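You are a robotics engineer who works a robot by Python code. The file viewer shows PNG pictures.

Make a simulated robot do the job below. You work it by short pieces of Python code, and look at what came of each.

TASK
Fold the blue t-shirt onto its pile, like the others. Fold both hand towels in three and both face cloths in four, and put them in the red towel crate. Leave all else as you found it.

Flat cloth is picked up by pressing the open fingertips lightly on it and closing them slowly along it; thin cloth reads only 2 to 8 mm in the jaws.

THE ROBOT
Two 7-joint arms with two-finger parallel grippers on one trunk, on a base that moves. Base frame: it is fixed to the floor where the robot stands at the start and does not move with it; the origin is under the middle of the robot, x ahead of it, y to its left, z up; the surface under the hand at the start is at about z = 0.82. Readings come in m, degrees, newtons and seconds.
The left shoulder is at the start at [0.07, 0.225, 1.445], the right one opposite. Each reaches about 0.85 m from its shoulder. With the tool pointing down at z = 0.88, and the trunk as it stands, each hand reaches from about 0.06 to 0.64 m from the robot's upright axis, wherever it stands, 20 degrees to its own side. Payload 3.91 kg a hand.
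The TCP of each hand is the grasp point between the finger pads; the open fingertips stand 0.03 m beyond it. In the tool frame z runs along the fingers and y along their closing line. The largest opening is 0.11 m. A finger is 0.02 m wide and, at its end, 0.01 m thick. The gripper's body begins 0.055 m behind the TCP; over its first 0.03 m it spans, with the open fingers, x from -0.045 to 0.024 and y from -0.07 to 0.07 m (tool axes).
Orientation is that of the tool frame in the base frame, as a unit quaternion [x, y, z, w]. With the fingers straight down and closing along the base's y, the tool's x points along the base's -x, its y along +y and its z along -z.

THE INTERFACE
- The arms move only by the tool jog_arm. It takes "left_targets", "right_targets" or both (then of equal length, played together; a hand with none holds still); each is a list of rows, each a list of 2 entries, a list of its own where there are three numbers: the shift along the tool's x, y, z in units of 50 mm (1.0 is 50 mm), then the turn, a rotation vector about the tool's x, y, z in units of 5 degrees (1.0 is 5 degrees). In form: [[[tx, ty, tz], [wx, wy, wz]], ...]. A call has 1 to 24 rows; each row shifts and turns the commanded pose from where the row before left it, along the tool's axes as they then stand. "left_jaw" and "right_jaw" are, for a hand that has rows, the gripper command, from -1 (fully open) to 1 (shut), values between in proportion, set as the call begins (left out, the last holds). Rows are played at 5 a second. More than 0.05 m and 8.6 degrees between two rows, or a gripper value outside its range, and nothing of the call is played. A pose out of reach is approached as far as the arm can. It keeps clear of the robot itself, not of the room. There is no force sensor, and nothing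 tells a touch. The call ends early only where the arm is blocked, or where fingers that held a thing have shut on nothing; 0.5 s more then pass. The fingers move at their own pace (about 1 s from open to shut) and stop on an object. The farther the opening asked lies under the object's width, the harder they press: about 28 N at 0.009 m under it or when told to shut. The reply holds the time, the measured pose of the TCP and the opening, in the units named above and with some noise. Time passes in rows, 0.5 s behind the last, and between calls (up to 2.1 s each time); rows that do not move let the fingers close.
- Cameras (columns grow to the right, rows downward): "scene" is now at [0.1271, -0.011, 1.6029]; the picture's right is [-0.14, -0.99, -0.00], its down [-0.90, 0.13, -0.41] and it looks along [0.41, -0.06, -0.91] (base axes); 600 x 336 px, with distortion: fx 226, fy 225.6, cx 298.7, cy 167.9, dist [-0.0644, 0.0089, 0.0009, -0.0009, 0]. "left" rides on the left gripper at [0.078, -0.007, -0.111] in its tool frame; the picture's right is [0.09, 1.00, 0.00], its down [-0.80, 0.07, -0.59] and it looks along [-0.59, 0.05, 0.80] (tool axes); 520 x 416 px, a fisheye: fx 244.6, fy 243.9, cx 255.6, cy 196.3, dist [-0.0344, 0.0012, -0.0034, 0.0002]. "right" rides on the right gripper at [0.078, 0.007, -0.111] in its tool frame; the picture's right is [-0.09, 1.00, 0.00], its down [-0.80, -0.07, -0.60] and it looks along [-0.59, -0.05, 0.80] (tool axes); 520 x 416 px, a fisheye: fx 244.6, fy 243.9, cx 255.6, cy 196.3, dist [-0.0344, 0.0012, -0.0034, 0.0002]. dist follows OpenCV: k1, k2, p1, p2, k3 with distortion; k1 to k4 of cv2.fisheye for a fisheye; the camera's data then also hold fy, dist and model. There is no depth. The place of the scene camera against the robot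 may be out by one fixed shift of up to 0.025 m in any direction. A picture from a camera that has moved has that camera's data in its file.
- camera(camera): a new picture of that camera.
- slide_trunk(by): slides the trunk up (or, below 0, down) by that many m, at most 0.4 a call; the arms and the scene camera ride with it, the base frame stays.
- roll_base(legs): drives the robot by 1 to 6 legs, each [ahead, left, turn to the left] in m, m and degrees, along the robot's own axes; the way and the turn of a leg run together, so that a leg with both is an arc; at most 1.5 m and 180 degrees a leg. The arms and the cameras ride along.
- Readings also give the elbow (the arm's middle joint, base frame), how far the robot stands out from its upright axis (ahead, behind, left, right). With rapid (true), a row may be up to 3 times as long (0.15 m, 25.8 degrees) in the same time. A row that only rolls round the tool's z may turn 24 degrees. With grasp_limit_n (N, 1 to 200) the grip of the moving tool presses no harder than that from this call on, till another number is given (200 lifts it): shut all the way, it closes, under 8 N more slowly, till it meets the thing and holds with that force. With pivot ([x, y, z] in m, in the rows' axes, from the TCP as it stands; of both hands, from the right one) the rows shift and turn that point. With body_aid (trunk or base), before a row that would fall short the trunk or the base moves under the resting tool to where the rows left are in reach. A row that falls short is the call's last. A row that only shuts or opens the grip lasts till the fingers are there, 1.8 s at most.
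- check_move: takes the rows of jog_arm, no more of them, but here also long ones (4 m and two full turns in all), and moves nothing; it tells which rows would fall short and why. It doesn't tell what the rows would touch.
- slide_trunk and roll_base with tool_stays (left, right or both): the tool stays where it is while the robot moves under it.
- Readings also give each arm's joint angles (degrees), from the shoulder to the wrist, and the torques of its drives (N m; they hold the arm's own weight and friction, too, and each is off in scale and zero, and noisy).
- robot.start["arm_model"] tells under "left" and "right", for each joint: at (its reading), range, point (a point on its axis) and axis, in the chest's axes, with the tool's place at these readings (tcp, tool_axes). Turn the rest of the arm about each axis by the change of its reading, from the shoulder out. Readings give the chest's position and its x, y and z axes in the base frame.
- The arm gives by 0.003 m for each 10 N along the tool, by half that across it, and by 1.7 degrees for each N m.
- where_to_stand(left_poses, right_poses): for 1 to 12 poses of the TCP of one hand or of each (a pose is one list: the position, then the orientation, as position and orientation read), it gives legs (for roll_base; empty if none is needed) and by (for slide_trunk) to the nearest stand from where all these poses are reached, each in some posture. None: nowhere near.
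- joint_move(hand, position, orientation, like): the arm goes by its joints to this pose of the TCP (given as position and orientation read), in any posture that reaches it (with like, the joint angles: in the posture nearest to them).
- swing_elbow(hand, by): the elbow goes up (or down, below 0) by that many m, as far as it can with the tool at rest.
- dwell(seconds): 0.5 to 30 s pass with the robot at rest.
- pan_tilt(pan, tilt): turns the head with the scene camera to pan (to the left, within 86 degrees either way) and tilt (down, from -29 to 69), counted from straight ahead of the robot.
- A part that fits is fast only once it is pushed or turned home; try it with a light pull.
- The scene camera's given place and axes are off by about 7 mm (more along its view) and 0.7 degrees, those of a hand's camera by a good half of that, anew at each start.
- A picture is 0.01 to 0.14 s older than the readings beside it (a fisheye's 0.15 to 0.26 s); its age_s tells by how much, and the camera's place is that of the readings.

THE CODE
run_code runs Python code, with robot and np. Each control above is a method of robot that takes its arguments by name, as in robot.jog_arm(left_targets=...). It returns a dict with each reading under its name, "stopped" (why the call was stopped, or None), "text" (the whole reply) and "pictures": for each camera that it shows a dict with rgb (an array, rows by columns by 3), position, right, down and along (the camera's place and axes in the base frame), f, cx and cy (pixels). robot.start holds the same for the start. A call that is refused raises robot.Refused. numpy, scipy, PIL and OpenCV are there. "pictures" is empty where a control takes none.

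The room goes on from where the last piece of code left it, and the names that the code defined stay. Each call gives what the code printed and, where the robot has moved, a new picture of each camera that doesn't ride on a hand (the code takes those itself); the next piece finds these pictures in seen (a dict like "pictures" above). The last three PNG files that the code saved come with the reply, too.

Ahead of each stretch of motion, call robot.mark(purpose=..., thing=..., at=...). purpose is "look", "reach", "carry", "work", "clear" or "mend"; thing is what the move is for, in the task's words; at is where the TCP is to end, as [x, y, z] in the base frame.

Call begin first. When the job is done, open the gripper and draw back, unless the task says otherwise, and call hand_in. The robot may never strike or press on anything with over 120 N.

Request:
begin()

```text
The code runs in /workdir/runs/start0.
time: 0.0
left_position: [0.4841, 0.0927, 1.0131]
left_orientation: [0.0, 1.0, 0.0, -0.001]
left_grip_width: 0.11
left_joint angles: [9.9, -5.0, -13.5, 90.3, -12.8, -101.3, 26.7]
left_joint torques: [12.81, -4.88, -0.34, 9.05, 0.06, -0.02, 0.04]
left_elbow: [0.14, 0.194, 1.154]
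right_position: [0.3184, -0.1992, 0.9839]
right_orientation: [0.0, 1.0, 0.0, -0.001]
right_grip_width: 0.11
right_joint angles: [-25.6, 4.0, -7.2, 120.4, 5.4, -94.5, 2.8]
right_joint torques: [2.45, -0.07, 0.01, 7.29, 0.02, -0.07, -0.03]
right_elbow: [-0.042, -0.243, 1.166]
trunk travel left (down, up): [-0.94, 0.0]
robot x, y, heading: [0.0019, -0.0009, 0.1]
stands out: [0.53, 0.26, 0.28, 0.3]
chest position: [0.0035, -0.0006, 1.4448]
chest axes: [[1.0, 0.0, -0.0024], [0.0, 1.0, 0.0004], [0.0024, -0.0004, 1.0]]
head pan, tilt: [-8.0, 65.4]
at 0 s; pictures: scene
```

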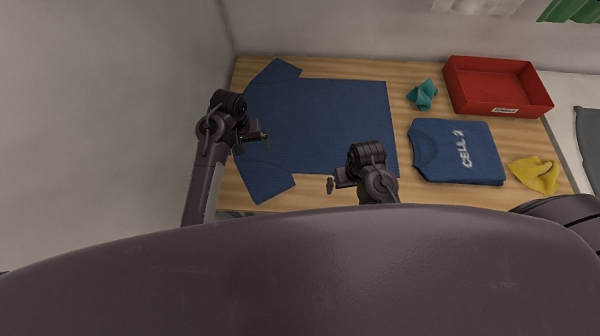

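```python
import cv2, json
from PIL import Image
print(robot.start.keys())
print({k:v for k,v in robot.start['pictures']['scene'].items() if k!='rgb'})
print(robot.start['arm_model'])
def save(p,name,scale=2):
    im=Image.fromarray(p['rgb']); im=im.resize((im.width*scale,im.height*scale),Image.LANCZOS); im.save(name)
s=robot.camera(camera='scene'); 
print(s['text'])
save(s['pictures']['scene'],'scene.png',3)
l=robot.camera(camera='left'); save(l['pictures']['left'],'left.png')
r=robot.camera(camera='right'); save(r['pictures']['right'],'right.png')
print({k:v for k,v in r['pictures']['right'].items() if k!='rgb'})
```

```text
dict_keys(['stopped', 'text', 'time', 'left_position', 'left_orientation', 'left_grip_width', 'left_joint angles', 'left_joint torques', 'left_elbow', 'right_position', 'right_orientation', 'right_grip_width', 'right_joint angles', 'right_joint torques', 'right_elbow', 'trunk travel left (down, up)', 'robot x, y, heading', 'stands out', 'chest position', 'chest axes', 'head pan, tilt', 'pictures', 'arm_model'])
{'position': array([ 0.1271, -0.011 ,  1.6029]), 'right': array([-1.395e-01, -9.902e-01, -1.000e-04]), 'down': array([-0.9017,  0.1271, -0.4134]), 'along': array([ 0.4093, -0.0576, -0.9106]), 'f': 226.0, 'cx': 298.7, 'cy': 167.9, 'fy': 225.6, 'dist': array([-0.0644,  0.0089,  0.0009, -0.0009,  0.    ]), 'model': 'radial', 'age_s': 0.028}
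{'left': {'at': [9.9, -4.99, -13.53, 90.31, -12.78, -101.33, 26.74], 'range': [[-66.0, 170.0], [-23.0, 147.0], [-147.0, 147.0], [2.0, 144.0], [-84.0, 84.0], [-115.0, 115.0], [-172.0, 172.0]], 'point': [[0.0665, 0.1556, 0.0003], [0.0665, 0.2256, 0.0003], [0.0821, 0.2177, -0.088], [0.1377, 0.1947, -0.2902], [0.4128, 0.1267, -0.2542], [0.4784, 0.0936, -0.2393], [0.4786, 0.0936, -0.2942]], 'axis': [[0.0, -1.0, 0.0004], [0.9847, 0.0001, 0.1744], [-0.1737, 0.0874, 0.9809], [-0.2451, -0.9685, 0.0429], [-0.1789, 0.0887, 0.9799], [-0.4499, -0.8931, -0.0013], [-0.0036, 0.0003, 1.0]], 'slides': [False, False, False, False, False, False, False], 'tcp': [0.4791, 0.0935, -0.4292], 'tool_axes': [[-1.0, -0.0002, -0.0036], [-0.0002, 1.0, -0.0003], [0.0036, -0.0003, -1.0]]}, 'right': {'at': [-25.64, 3.98, -7.22, 120.45, 5.45, -94.47, 2.81], 'range': [[-66.0, 170.0], [-23.0, 147.0], [-147.0, 147.0], [2.0, 144.0], [-84.0, 84.0], [-115.0, 115.0], [-172.0, 172.0]], 'point': [[0.0665, -0.1544, 0.0004], [0.0665, -0.2244, 0.0004], [0.0278, -0.2307, -0.0806], [-0.0445, -0.2428, -0.2784], [0.2382, -0.2019, -0.2751], [0.3129, -0.1983, -0.269], [0.3131, -0.1983, -0.324]], 'axis': [[0.0, -1.0, 0.0004], [-0.9026, 0.0002, 0.4305], [-0.4294, -0.0697, -0.9004], [0.143, -0.9897, 0.0084], [0.0817, 0.0033, -0.9967], [0.0488, -0.9988, 0.0007], [0.0039, -0.0005, -1.0]], 'slides': [False, False, False, False, False, False, False], 'tcp': [0.3136, -0.1984, -0.459], 'tool_axes': [[-1.0, 0.0002, -0.0039], [0.0002, 1.0, -0.0005], [0.0039, -0.0005, -1.0]]}}
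taken
{'position': array([ 0.2402, -0.193 ,  1.0957]), 'right': array([8.860e-02, 9.961e-01, 6.000e-04]), 'down': array([ 0.8016, -0.0717,  0.5937]), 'along': array([ 0.5914, -0.0521, -0.8047]), 'f': 244.6, 'cx': 255.6, 'cy': 196.3, 'fy': 243.9, 'dist': array([-0.0344,  0.0012, -0.0034,  0.0002]), 'model': 'fisheye', 'age_s': 0.205}
at 0 s; pictures: scene.png, left.png, right.png
```

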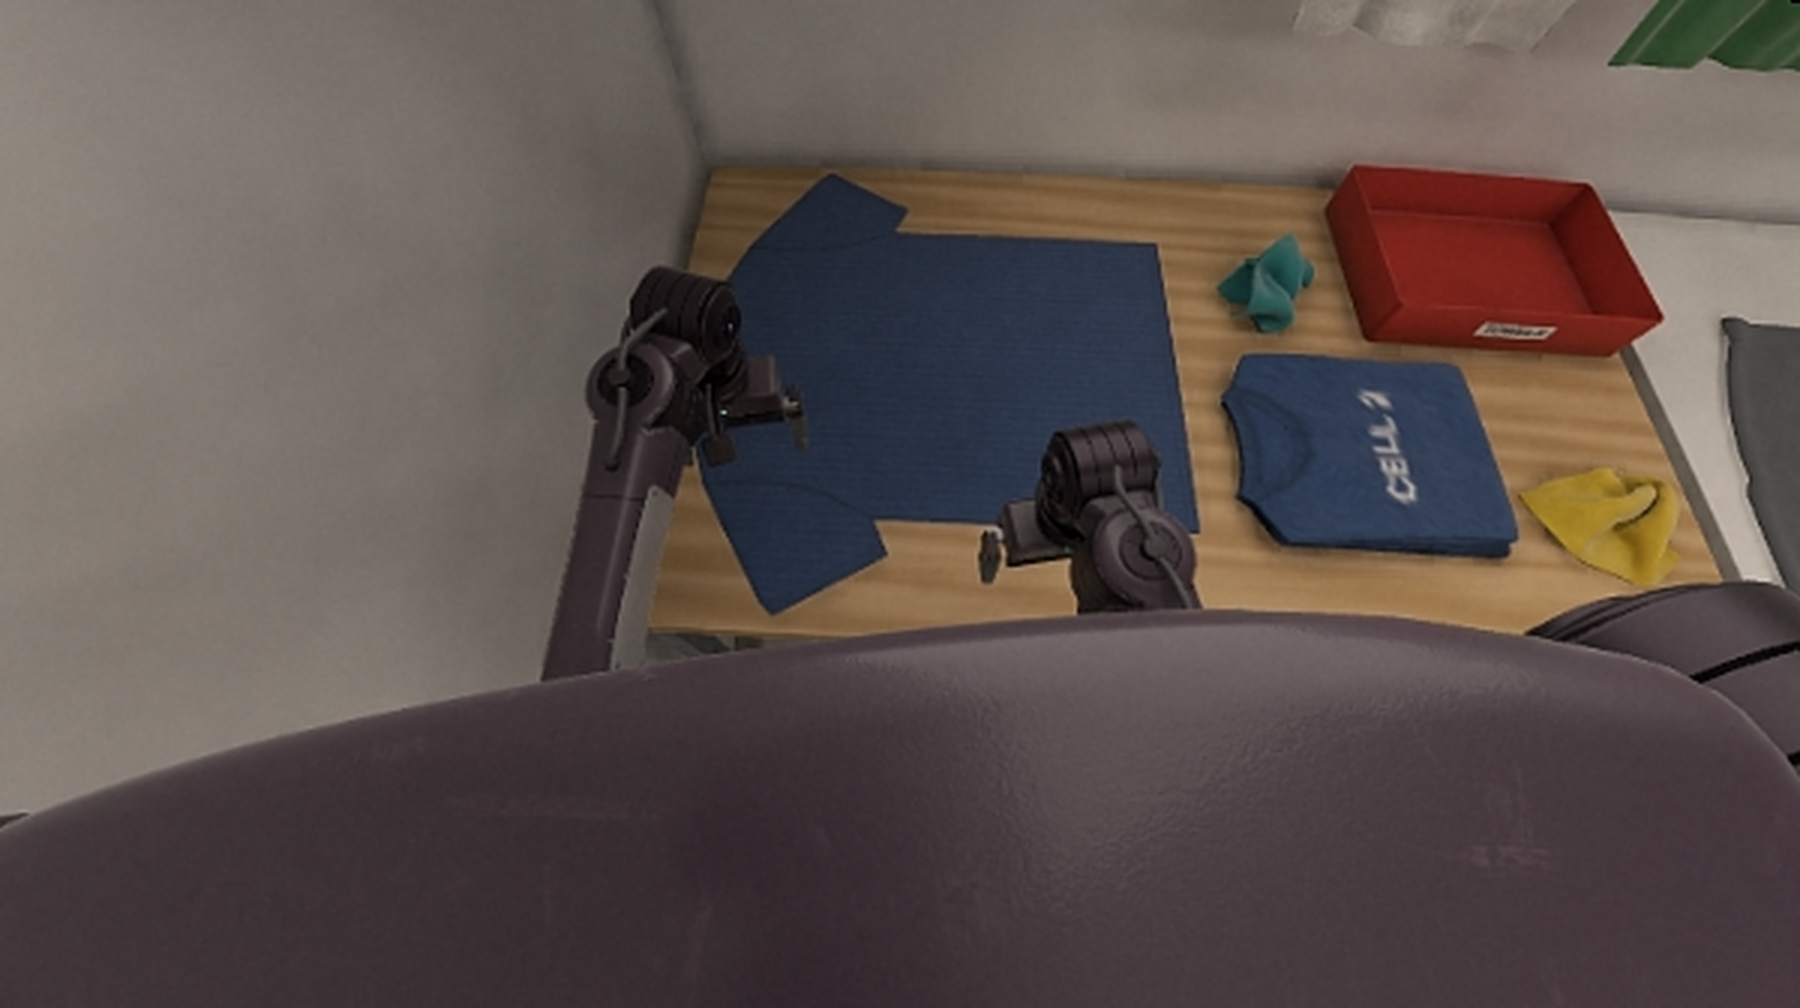

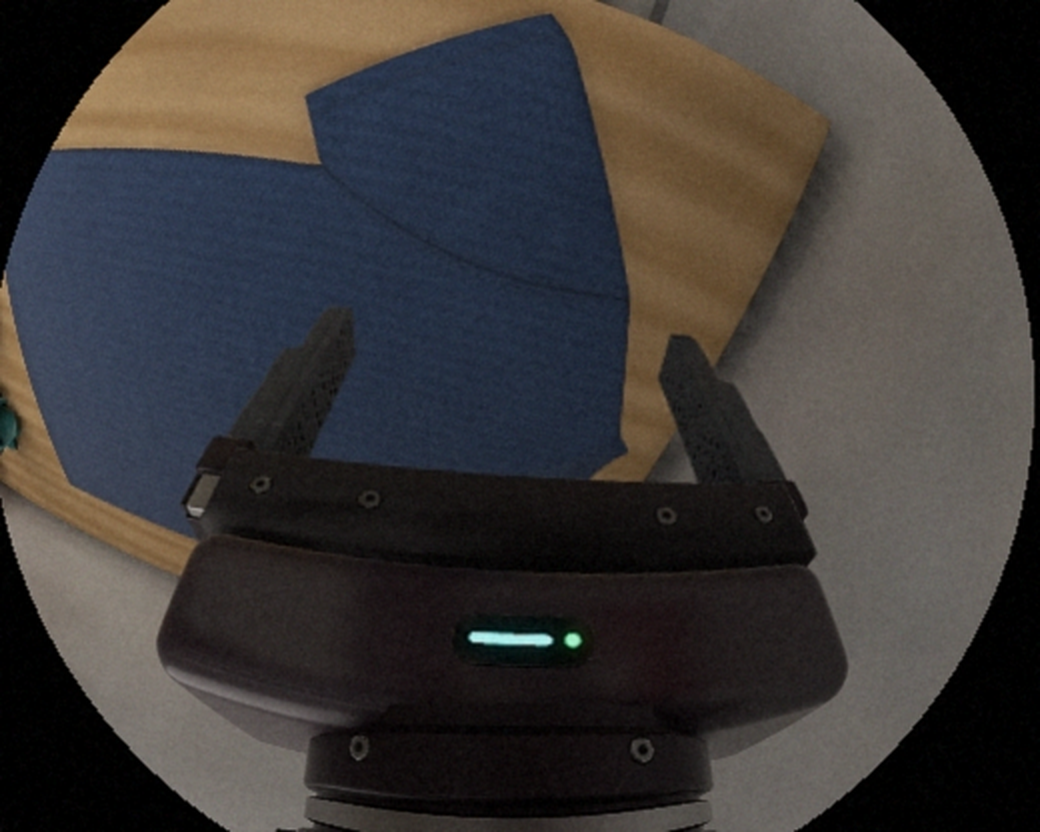

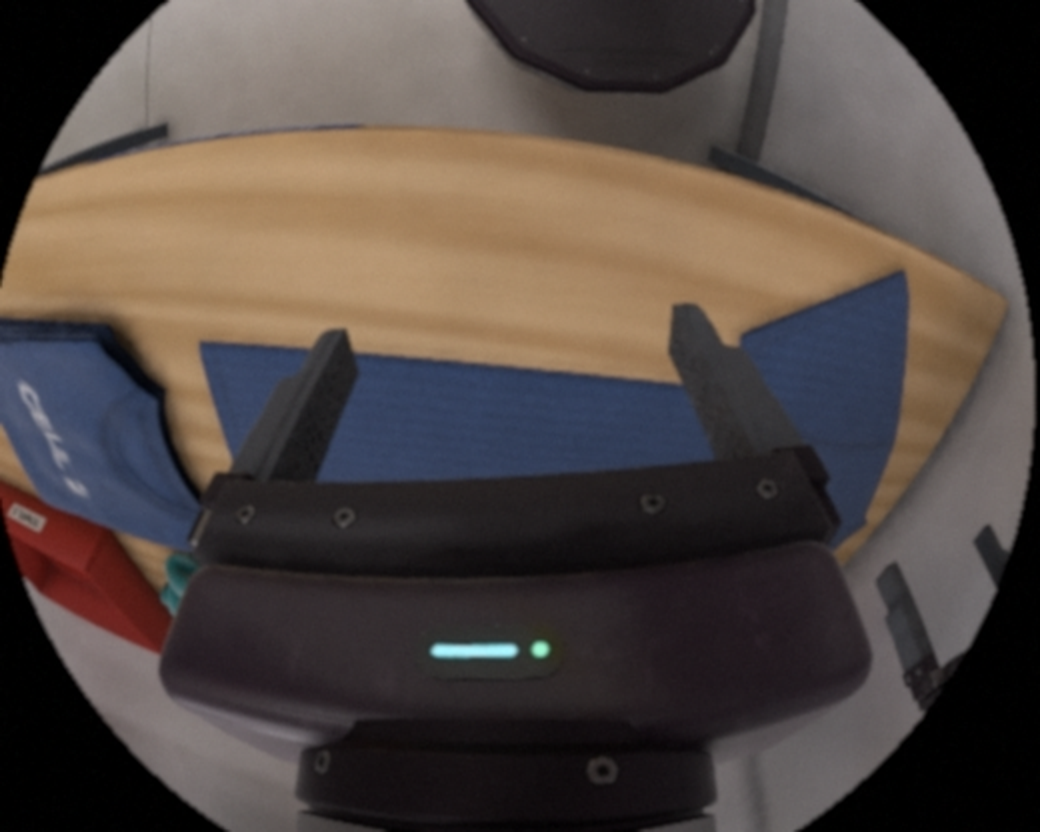

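```python
P0=s['pictures']['scene']; L0=l['pictures']['left']; R0=r['pictures']['right']
robot.mark(purpose='look',thing='hand towels and face cloths',at=[0.3184,-0.1992,0.9839])
a=robot.pan_tilt(pan=-50,tilt=42)
print(a['text'])
P1=robot.camera(camera='scene')['pictures']['scene']
save(P1,'scene1.png',3)
```

```text
time: 1.5
left_position: [0.4842, 0.0923, 1.0134]
left_orientation: [0.0, 1.0, 0.001, -0.001]
left_grip_width: 0.11
left_joint angles: [10.0, -5.0, -13.6, 90.3, -12.8, -101.4, 26.8]
left_joint torques: [12.65, -4.85, -0.31, 9.3, 0.13, 0.03, 0.08]
left_elbow: [0.141, 0.194, 1.154]
right_position: [0.3185, -0.1995, 0.9843]
right_orientation: [0.0, 1.0, 0.0, -0.001]
right_grip_width: 0.11
right_joint angles: [-25.6, 3.9, -7.1, 120.5, 5.4, -94.6, 2.7]
right_joint torques: [2.45, -0.1, 0.11, 7.42, 0.06, -0.1, -0.02]
right_elbow: [-0.041, -0.243, 1.166]
trunk travel left (down, up): [-0.94, 0.0]
robot x, y, heading: [0.0019, -0.0009, 0.1]
stands out: [0.53, 0.26, 0.28, 0.3]
chest position: [0.0036, -0.0006, 1.4448]
chest axes: [[1.0, 0.0, -0.0025], [0.0, 1.0, 0.0004], [0.0025, -0.0004, 1.0]]
head pan, tilt: [-50.1, 42.0]
at 1 s; pictures: scene, scene1.png
```

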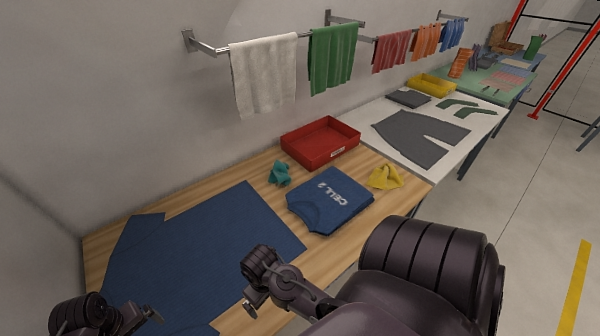

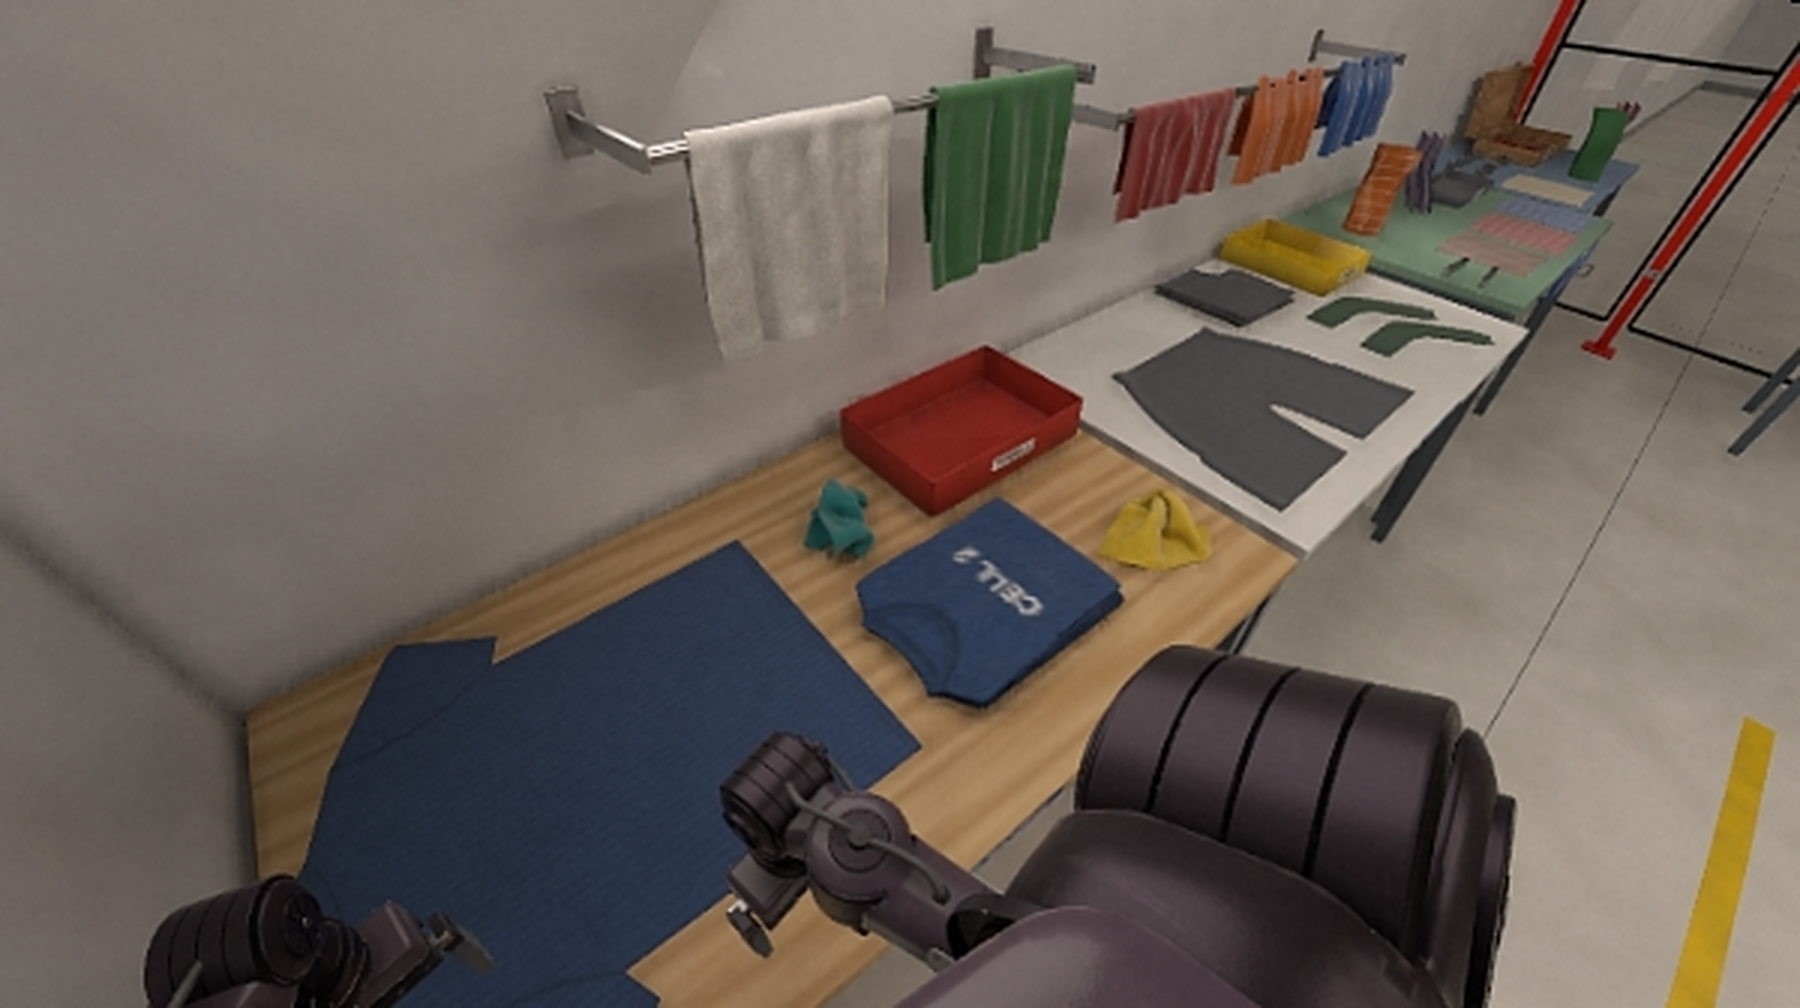

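```python
from scipy.spatial.transform import Rotation as Rot, Slerp
def Kmat(p): return np.array([[p['f'],0,p['cx']],[0,p['fy'],p['cy']],[0,0,1.]])
def Rcam(p): return np.array([p['right'],p['down'],p['along']],float)
def project(p,X):
    X=np.asarray(X,float); sh=X.shape[:-1]
    c=(X.reshape(-1,3)-p['position'])@Rcam(p).T
    d=np.array(p['dist'],float)
    if p['model']=='fisheye':
        r=np.hypot(c[:,0],c[:,1])+1e-12; th=np.arctan2(r,c[:,2])
        td=th*(1+d[0]*th**2+d[1]*th**4+d[2]*th**6+d[3]*th**8)
        x=td*c[:,0]/r; y=td*c[:,1]/r; bad=th>1.25
    else:
        z=np.maximum(c[:,2],1e-6); a=c[:,0]/z; b=c[:,1]/z; r2=a*a+b*b
        k=1+d[0]*r2+d[1]*r2**2+d[4]*r2**3
        x=a*k+2*d[2]*a*b+d[3]*(r2+2*a*a); y=b*k+d[2]*(r2+2*b*b)+2*d[3]*a*b; bad=(c[:,2]<0.01)|(r2>4)
    uv=np.stack([p['f']*x+p['cx'],p['fy']*y+p['cy']],1); uv[bad]=-1000
    return uv.reshape(sh+(2,))
def ray(p,u,v):
    pt=np.array([[[u,v]]],float)
    if p['model']=='fisheye':
        x=(u-p['cx'])/p['f']; y=(v-p['cy'])/p['fy']; td=np.hypot(x,y)+1e-12; th=td; d=p['dist']
        for i in range(30): th=td/(1+d[0]*th**2+d[1]*th**4+d[2]*th**6+d[3]*th**8)
        c=np.array([np.sin(th)*x/td,np.sin(th)*y/td,np.cos(th)])
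    else:
        n=cv2.undistortPointsIter(pt,Kmat(p),np.array(p['dist'],float),None,None,(3,100,1e-9))[0,0]
        c=np.array([n[0],n[1],1.]); c/=np.linalg.norm(c)
    return Rcam(p).T@c
def onz(p,u,v,z=0.82):
    d=ray(p,u,v); o=np.array(p['position']); return o+d*(z-o[2])/d[2]
def onx(p,u,v,x):
    d=ray(p,u,v); o=np.array(p['position']); return o+d*(x-o[0])/d[0]
def tri(obs):
    A=np.zeros((3,3)); b=np.zeros(3)
    for p,u,v in obs:
        d=ray(p,u,v); M=np.eye(3)-np.outer(d,d); A+=M; b+=M@np.array(p['position'])
    X=np.linalg.solve(A,b)
    return X,[np.round(project(p,X)-np.array([u,v]),1) for p,u,v in obs]
def top(p,name,xr=(0.1,1.05),yr=(-1.3,0.45),z=0.82,res=0.001,grid=0.1,pts=None,gain=1.0):
    # up = +x, left = +y
    xs=np.arange(xr[1],xr[0],-res); ys=np.arange(yr[1],yr[0],-res)
    X,Y=np.meshgrid(xs,ys,indexing='ij')
    uv=project(p,np.stack([X,Y,np.full_like(X,z)],-1)).astype(np.float32)
    im=cv2.remap(p['rgb'],uv[...,0],uv[...,1],cv2.INTER_CUBIC)
    im=np.clip(im.astype(float)*gain,0,255).astype(np.uint8)
    raw=im.copy()
    if grid:
        ov=im.copy()
        for x in np.arange(np.ceil(xr[0]/grid)*grid,xr[1],grid):
            r_=int(round((xr[1]-x)/res)); cv2.line(ov,(0,r_),(im.shape[1],r_),(255,255,255),1)
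        for y in np.arange(np.ceil(yr[0]/grid)*grid,yr[1],grid):
            c_=int(round((yr[1]-y)/res)); cv2.line(ov,(c_,0),(c_,im.shape[0]),(255,255,255),1)
        im=cv2.addWeighted(im,0.75,ov,0.25,0)
        for x in np.arange(np.ceil(xr[0]/grid)*grid,xr[1],grid):
            r_=int(round((xr[1]-x)/res)); cv2.putText(im,'%.2f'%x,(2,r_-2),0,0.45,(255,255,0),1)
        for y in np.arange(np.ceil(yr[0]/grid)*grid,yr[1],grid):
            c_=int(round((yr[1]-y)/res)); cv2.putText(im,'%.2f'%y,(c_+2,12),0,0.45,(255,255,0),1)
    if pts is not None:
        for q in pts: cv2.circle(im,(int(round((yr[1]-q[1])/res)),int(round((xr[1]-q[0])/res))),4,(255,0,255),1)
    if name: Image.fromarray(im).save(name)
    return im
top(P0,'t0.png',gain=1.3); top(P1,'t1.png',gain=1.3); top(L0,'t2.png',gain=1.3)
```

```text
at 1 s; pictures: t0.png, t1.png, t2.png
```

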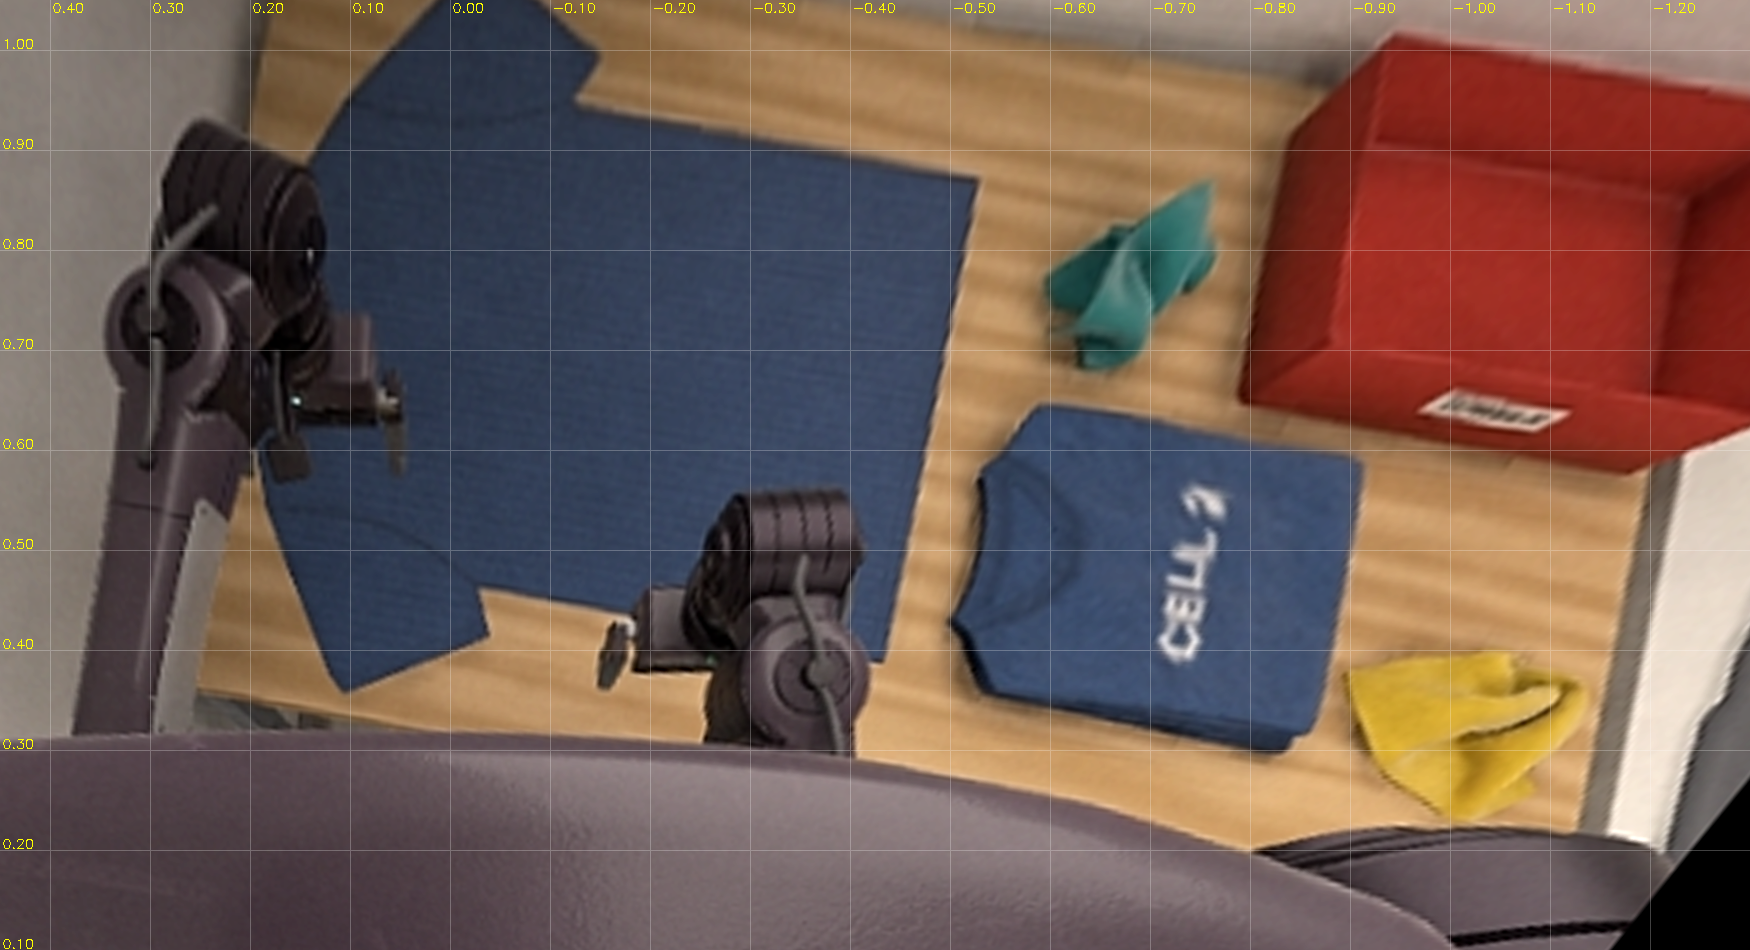

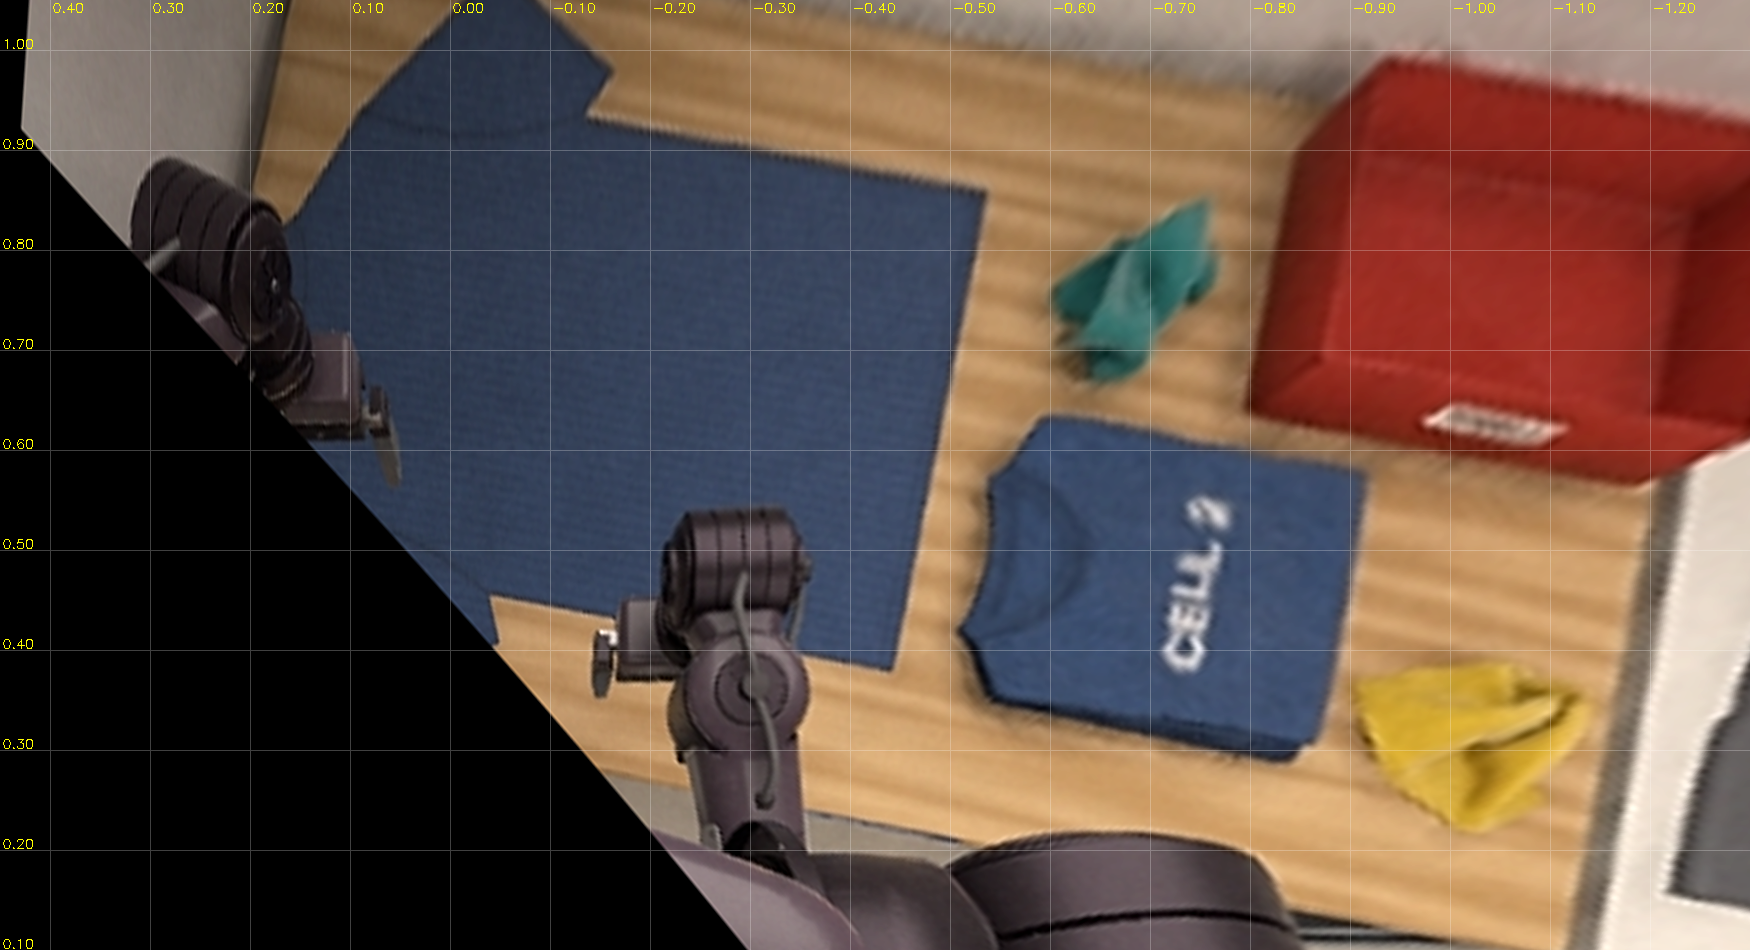

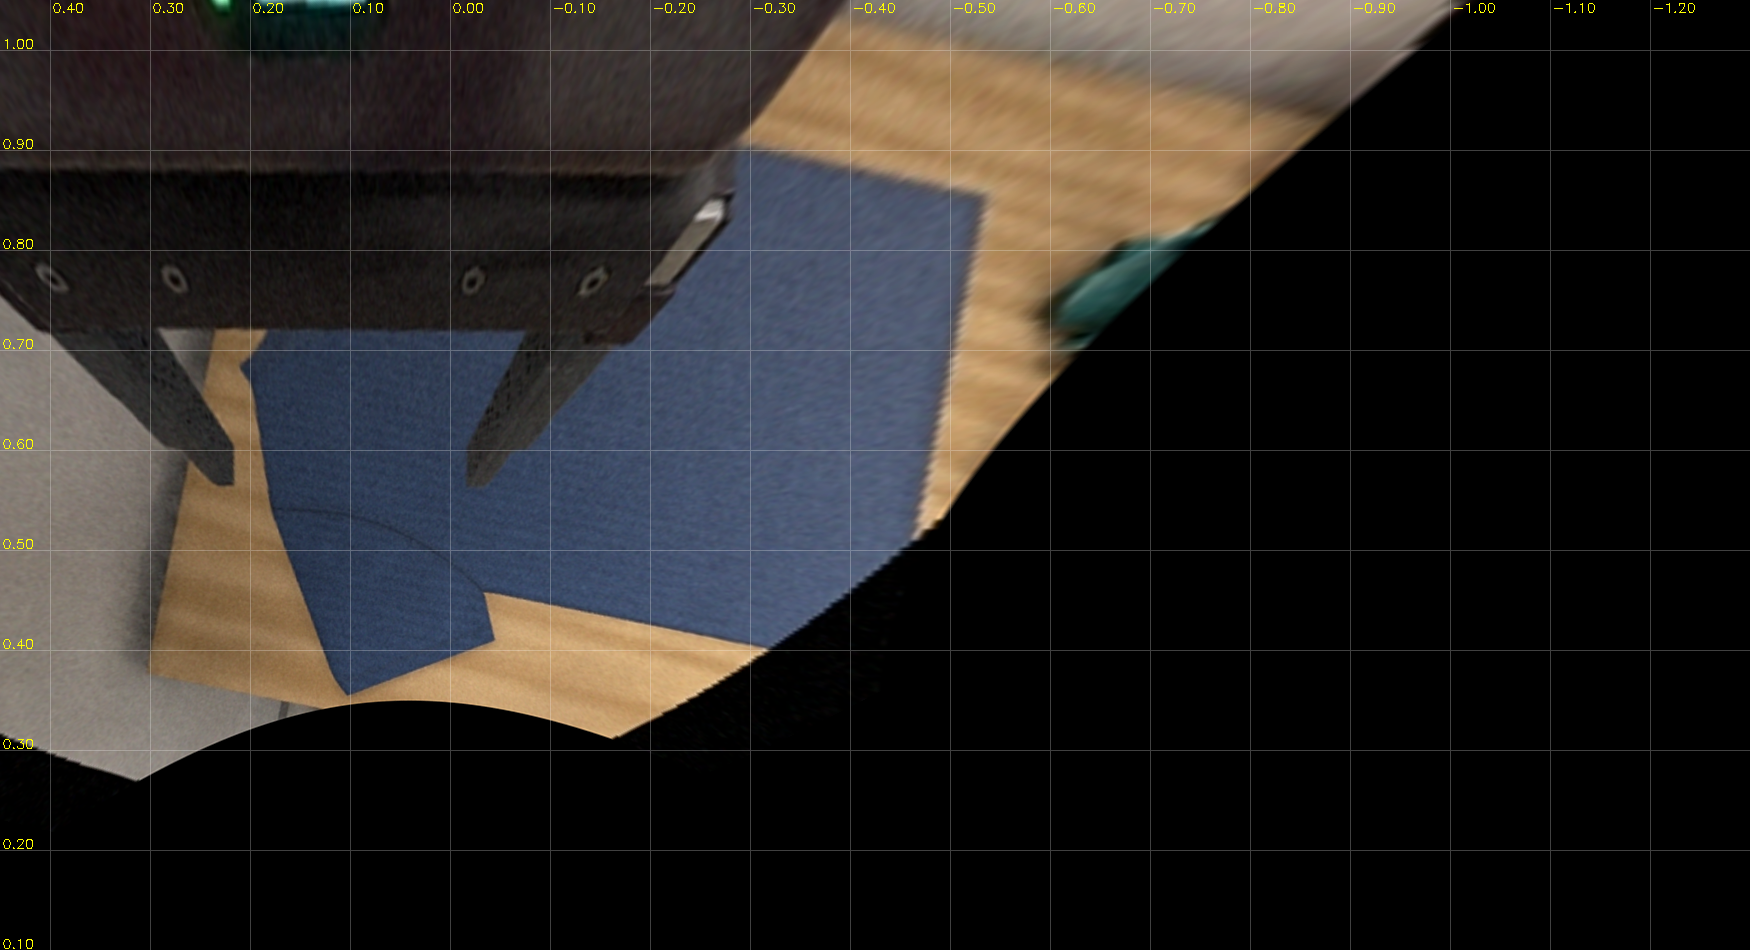

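```python
# triangulate some corners between cameras
print('sleeve outer',tri([(L0,551/2,14/2),(R0,905/2,270/2)]))
print('sleeve inner',tri([(L0,306/2,96/2),(R0,741/2,335/2)]))
print('table corner',tri([(L0,829/2,122/2),(R0,1008/2,300/2)]))
print('sleeve outer',tri([(L0,551/2,14/2),(P0,774/3-.33,614/3-.33)]))
print('armpit',tri([(L0,320/2,163/2),(P0,875/3-.33,519/3-.33)]))
print('hem near',tri([(R0,201/2,342/2),(P0,1199/3-.33,532/3-.33)]))
print('pile neck',tri([(R0,160/2,402/2),(P0,1238/3-.33,495/3-.33)]))
print('pile shoulder',tri([(R0,98/2,338/2),(P0,1280/3-.33,540/3-.33)]))
for u,v in [(100,143),(250,128),(400,125),(550,135),(700,163),(850,217),(1008,300)]: print(onz(R0,u/2,v/2).round(3))
top(R0,'t0.png',xr=(0.0,0.8),yr=(-1.0,0.45),gain=1.2)
top(R0,'t1.png',xr=(-0.1,0.5),yr=(-0.5,0.5),z=0.25,gain=1.5)
```

```text
sleeve outer (array([0.35390971, 0.10475395, 0.81840643]), [array([ 0.9, -1.1]), array([-0.7,  0.8])])
sleeve inner (array([ 0.41041382, -0.0440685 ,  0.81594505]), [array([ 0.4, -0.6]), array([-0.3,  0.6])])
table corner (array([0.37583631, 0.3093631 , 0.81353509]), [array([ 1.2, -0.9]), array([-0.8,  0.6])])
sleeve outer (array([0.3567396 , 0.1032288 , 0.82472851]), [array([-0.2,  0.1]), array([-0. ,  0.1])])
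armpit (array([ 0.45693156, -0.02935621,  0.83202038]), [array([-0.6,  0.8]), array([-0.1,  0.3])])
hem near (array([ 0.37696556, -0.4301292 ,  0.83034231]), [array([3.2, 4.4]), array([1.4, 1.9])])
pile neck (array([ 0.41328381, -0.48660888,  0.84832149]), [array([2.9, 3.3]), array([1.4, 1.5])])
pile shoulder (array([ 0.33882818, -0.4997437 ,  0.87128726]), [array([2. , 5.2]), array([0.9, 2.3])])
[ 0.195 -0.484  0.82 ]
[ 0.233 -0.349  0.82 ]
[ 0.254 -0.256  0.82 ]
[ 0.27  -0.174  0.82 ]
[ 0.287 -0.087  0.82 ]
[0.315 0.033 0.82 ]
[0.371 0.301 0.82 ]
at 1 s; pictures: t0.png, t1.png
```

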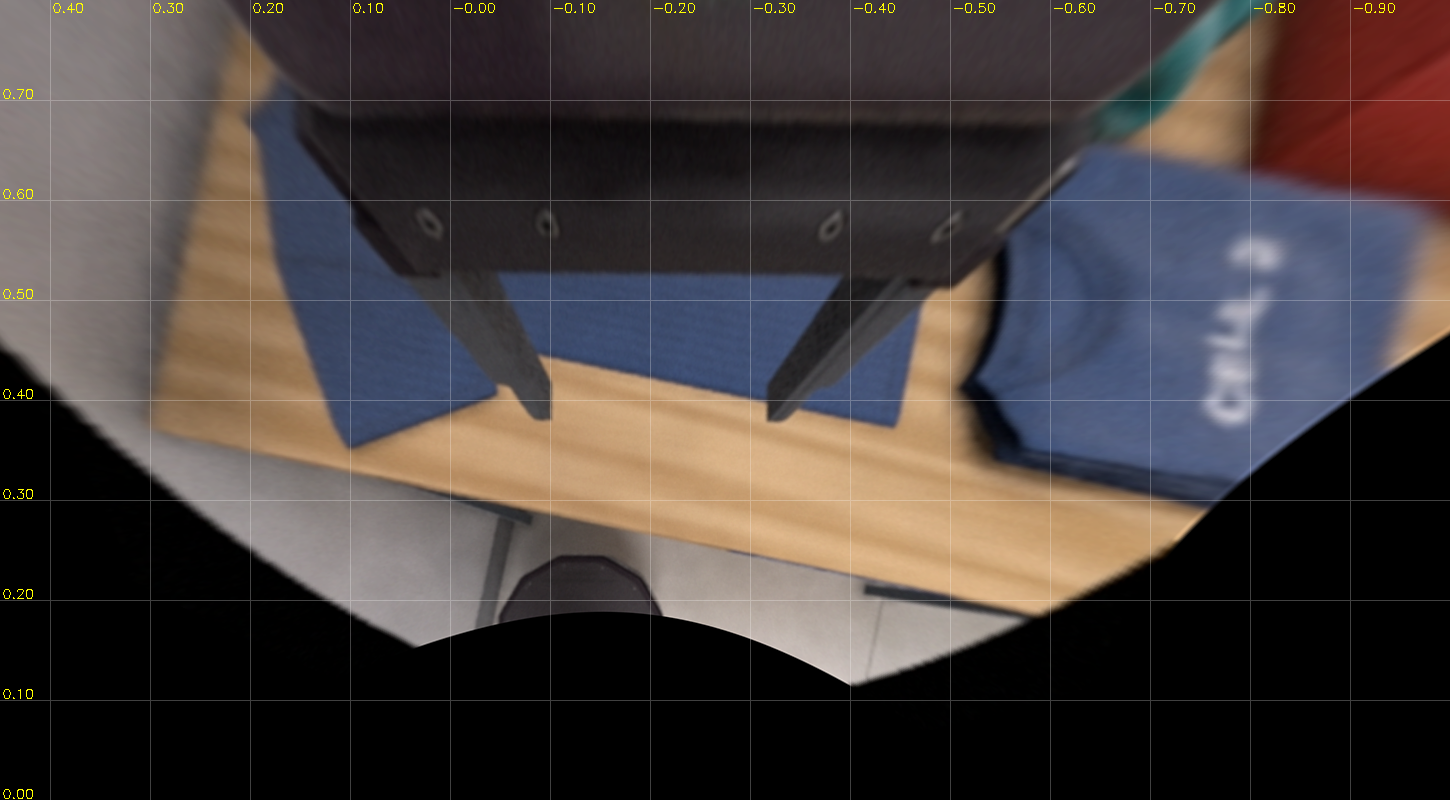

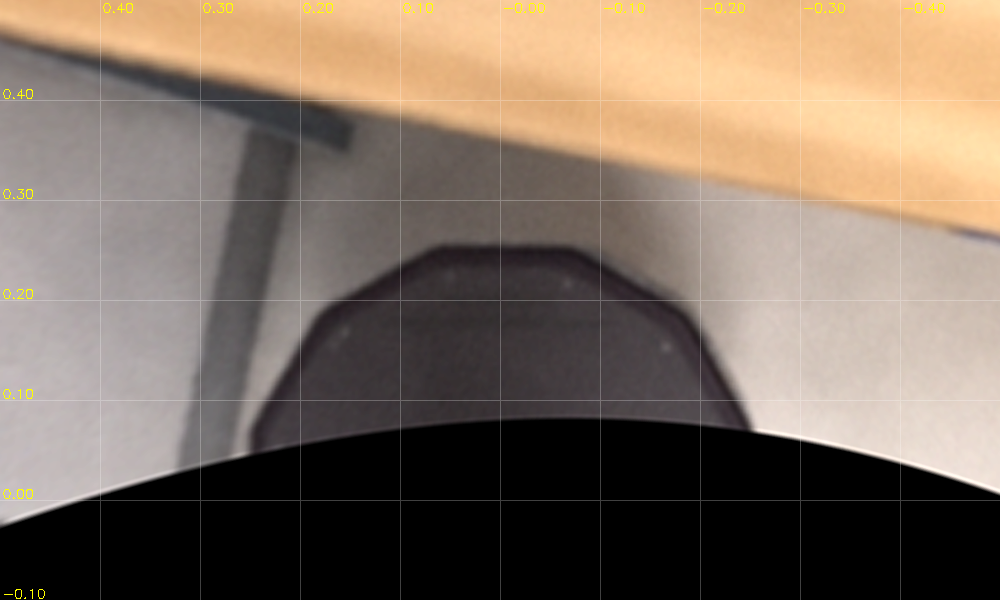

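```python
from scipy.optimize import least_squares
AM=robot.start['arm_model']
TH=np.radians(-11.1); TO=np.array([0.374,0.302]); ZT=0.82
RT=Rot.from_euler('z',TH).as_matrix()   # table axes: x = depth d, y = left l
def W(d,l,h=0.0): return RT@np.array([d,l,0.])+np.array([TO[0],TO[1],ZT+h])
def Tb(X): 
    X=np.asarray(X,float); return (X-np.array([TO[0],TO[1],ZT]))@RT
def ttop(p,name,dr=(-0.1,0.85),lr=(-1.5,0.05),h=0.0,res=0.001,grid=0.1,pts=None,gain=1.2,lines=None):
    q=dict(p); q['position']=Tb(p['position'])
    for k in('right','down','along'): q[k]=np.array(p[k])@RT
    im=top(q,None,dr,lr,h,res,grid,pts,gain)
    if lines is not None:
        for ln in lines:
            cv2.polylines(im,[np.array([[(lr[1]-a[1])/res,(dr[1]-a[0])/res] for a in ln]).round().astype(np.int32)],False,(255,0,255),1)
    if name: Image.fromarray(im).save(name)
    return im
def tpix(p,u,v,h=0.): return Tb(onz(p,u,v,ZT+h))
def rodr(a,t):
    K=np.array([[0,-a[2],a[1]],[a[2],0,-a[0]],[-a[1],a[0],0]]); return np.eye(3)+np.sin(t)*K+(1-np.cos(t))*K@K
for h_ in AM:
    AM[h_]['ax']=[np.array(a)/np.linalg.norm(a) for a in AM[h_]['axis']]; AM[h_]['pt']=[np.array(a) for a in AM[h_]['point']]
def fk(h,q):
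    m=AM[h]; R=np.eye(3); t=np.zeros(3); pts=[]; axs=[]
    for i in range(7):
        pts.append(R@m['pt'][i]+t); axs.append(R@m['ax'][i])
        Ri=rodr(m['ax'][i],np.radians(q[i]-m['at'][i]))
        t=t+R@(m['pt'][i]-Ri@m['pt'][i]); R=R@Ri
    return R@np.array(m['tcp'])+t, R@np.array(m['tool_axes']).T, np.array(pts), np.array(axs)
def ik(h,p,R,q0,it=60,wq=0.0):
    # p,R in chest frame ; damped least squares with limits
    rg=np.array(AM[h]['range']); q=np.array(q0,float)
    def f(q):
        x,Rr,_,_=fk(h,q)
        return np.concatenate([(x-p)*1000,Rot.from_matrix(R.T@Rr).as_rotvec()*200,(q-q0)*0.01])
    s=least_squares(f,np.clip(q,rg[:,0]+2.1,rg[:,1]-2.1),bounds=(rg[:,0]+2,rg[:,1]-2),max_nfev=it)
    return s.x,np.linalg.norm(s.fun[:6])
RD=np.array([[-1,0,0],[0,1,0],[0,0,-1.]])
def Rl(yaw=0,fwd=0,side=0):
    # local frame (x ahead,y left): fingers down, yaw about z, then fingers leaned ahead by fwd and to the left by side
    return Rot.from_euler('x',side,degrees=True).as_matrix()@Rot.from_euler('y',-fwd,degrees=True).as_matrix()@Rot.from_euler('z',yaw,degrees=True).as_matrix()@RD
print(Rl(0,30)[:,2],Rl(0,0,30)[:,2])
for H in (1.445,1.35,1.25,1.2):
  for tilt in (0,20,35):
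    best=0; q=np.array(AM['left']['at'])
    for x in np.arange(0.4,0.95,0.02):
        R=Rl(0,tilt); p=np.array([x,0.2,0.82-H])-0.03*R[:,2]
        q,e=ik('left',p,R,q)
        if e>2: break
        best=x; qb=q
    print(H,tilt,round(best,2),qb.round(0))
ttop(P0,'t0.png'); ttop(P1,'t1.png',h=0.035,dr=(0,0.6),lr=(-1.4,-0.7),res=0.0007,grid=0.05)
```

```text
[ 0.5        0.        -0.8660254] [ 0.         0.5       -0.8660254]
1.445 0 0.58 [ 40.   0.  -7.  22.  -9. -61.  13.]
1.445 20 0.64 [ 36.   3. -15.  26.  -9. -41.  20.]
1.445 35 0.68 [ 41.  -0. -15.  12.  -1. -18.  16.]
1.35 0 0.64 [ 48.  -0.  -4.  25.  -9. -73.  12.]
1.35 20 0.72 [ 57.  -2.  -3.   7.  -0. -44.   4.]
1.35 35 0.74 [ 43.   2. -14.  28.  -4. -35.  16.]
1.25 0 0.68 [ 55.  -1.  -2.  28.  -8. -84.  10.]
1.25 20 0.76 [ 61.  -0.  -6.  17.  -7. -58.  11.]
1.25 35 0.8 [ 57.  -0.  -9.  19.  -5. -41.  12.]
1.2 0 0 [ 57.  -0.  -9.  19.  -5. -41.  12.]
1.2 20 0.78 [ 71.  -2.  -2.   7.  -0. -58.   3.]
1.2 35 0.82 [ 65.   0. -12.  14.  -9. -43.  17.]
at 1 s; pictures: t0.png, t1.png
```

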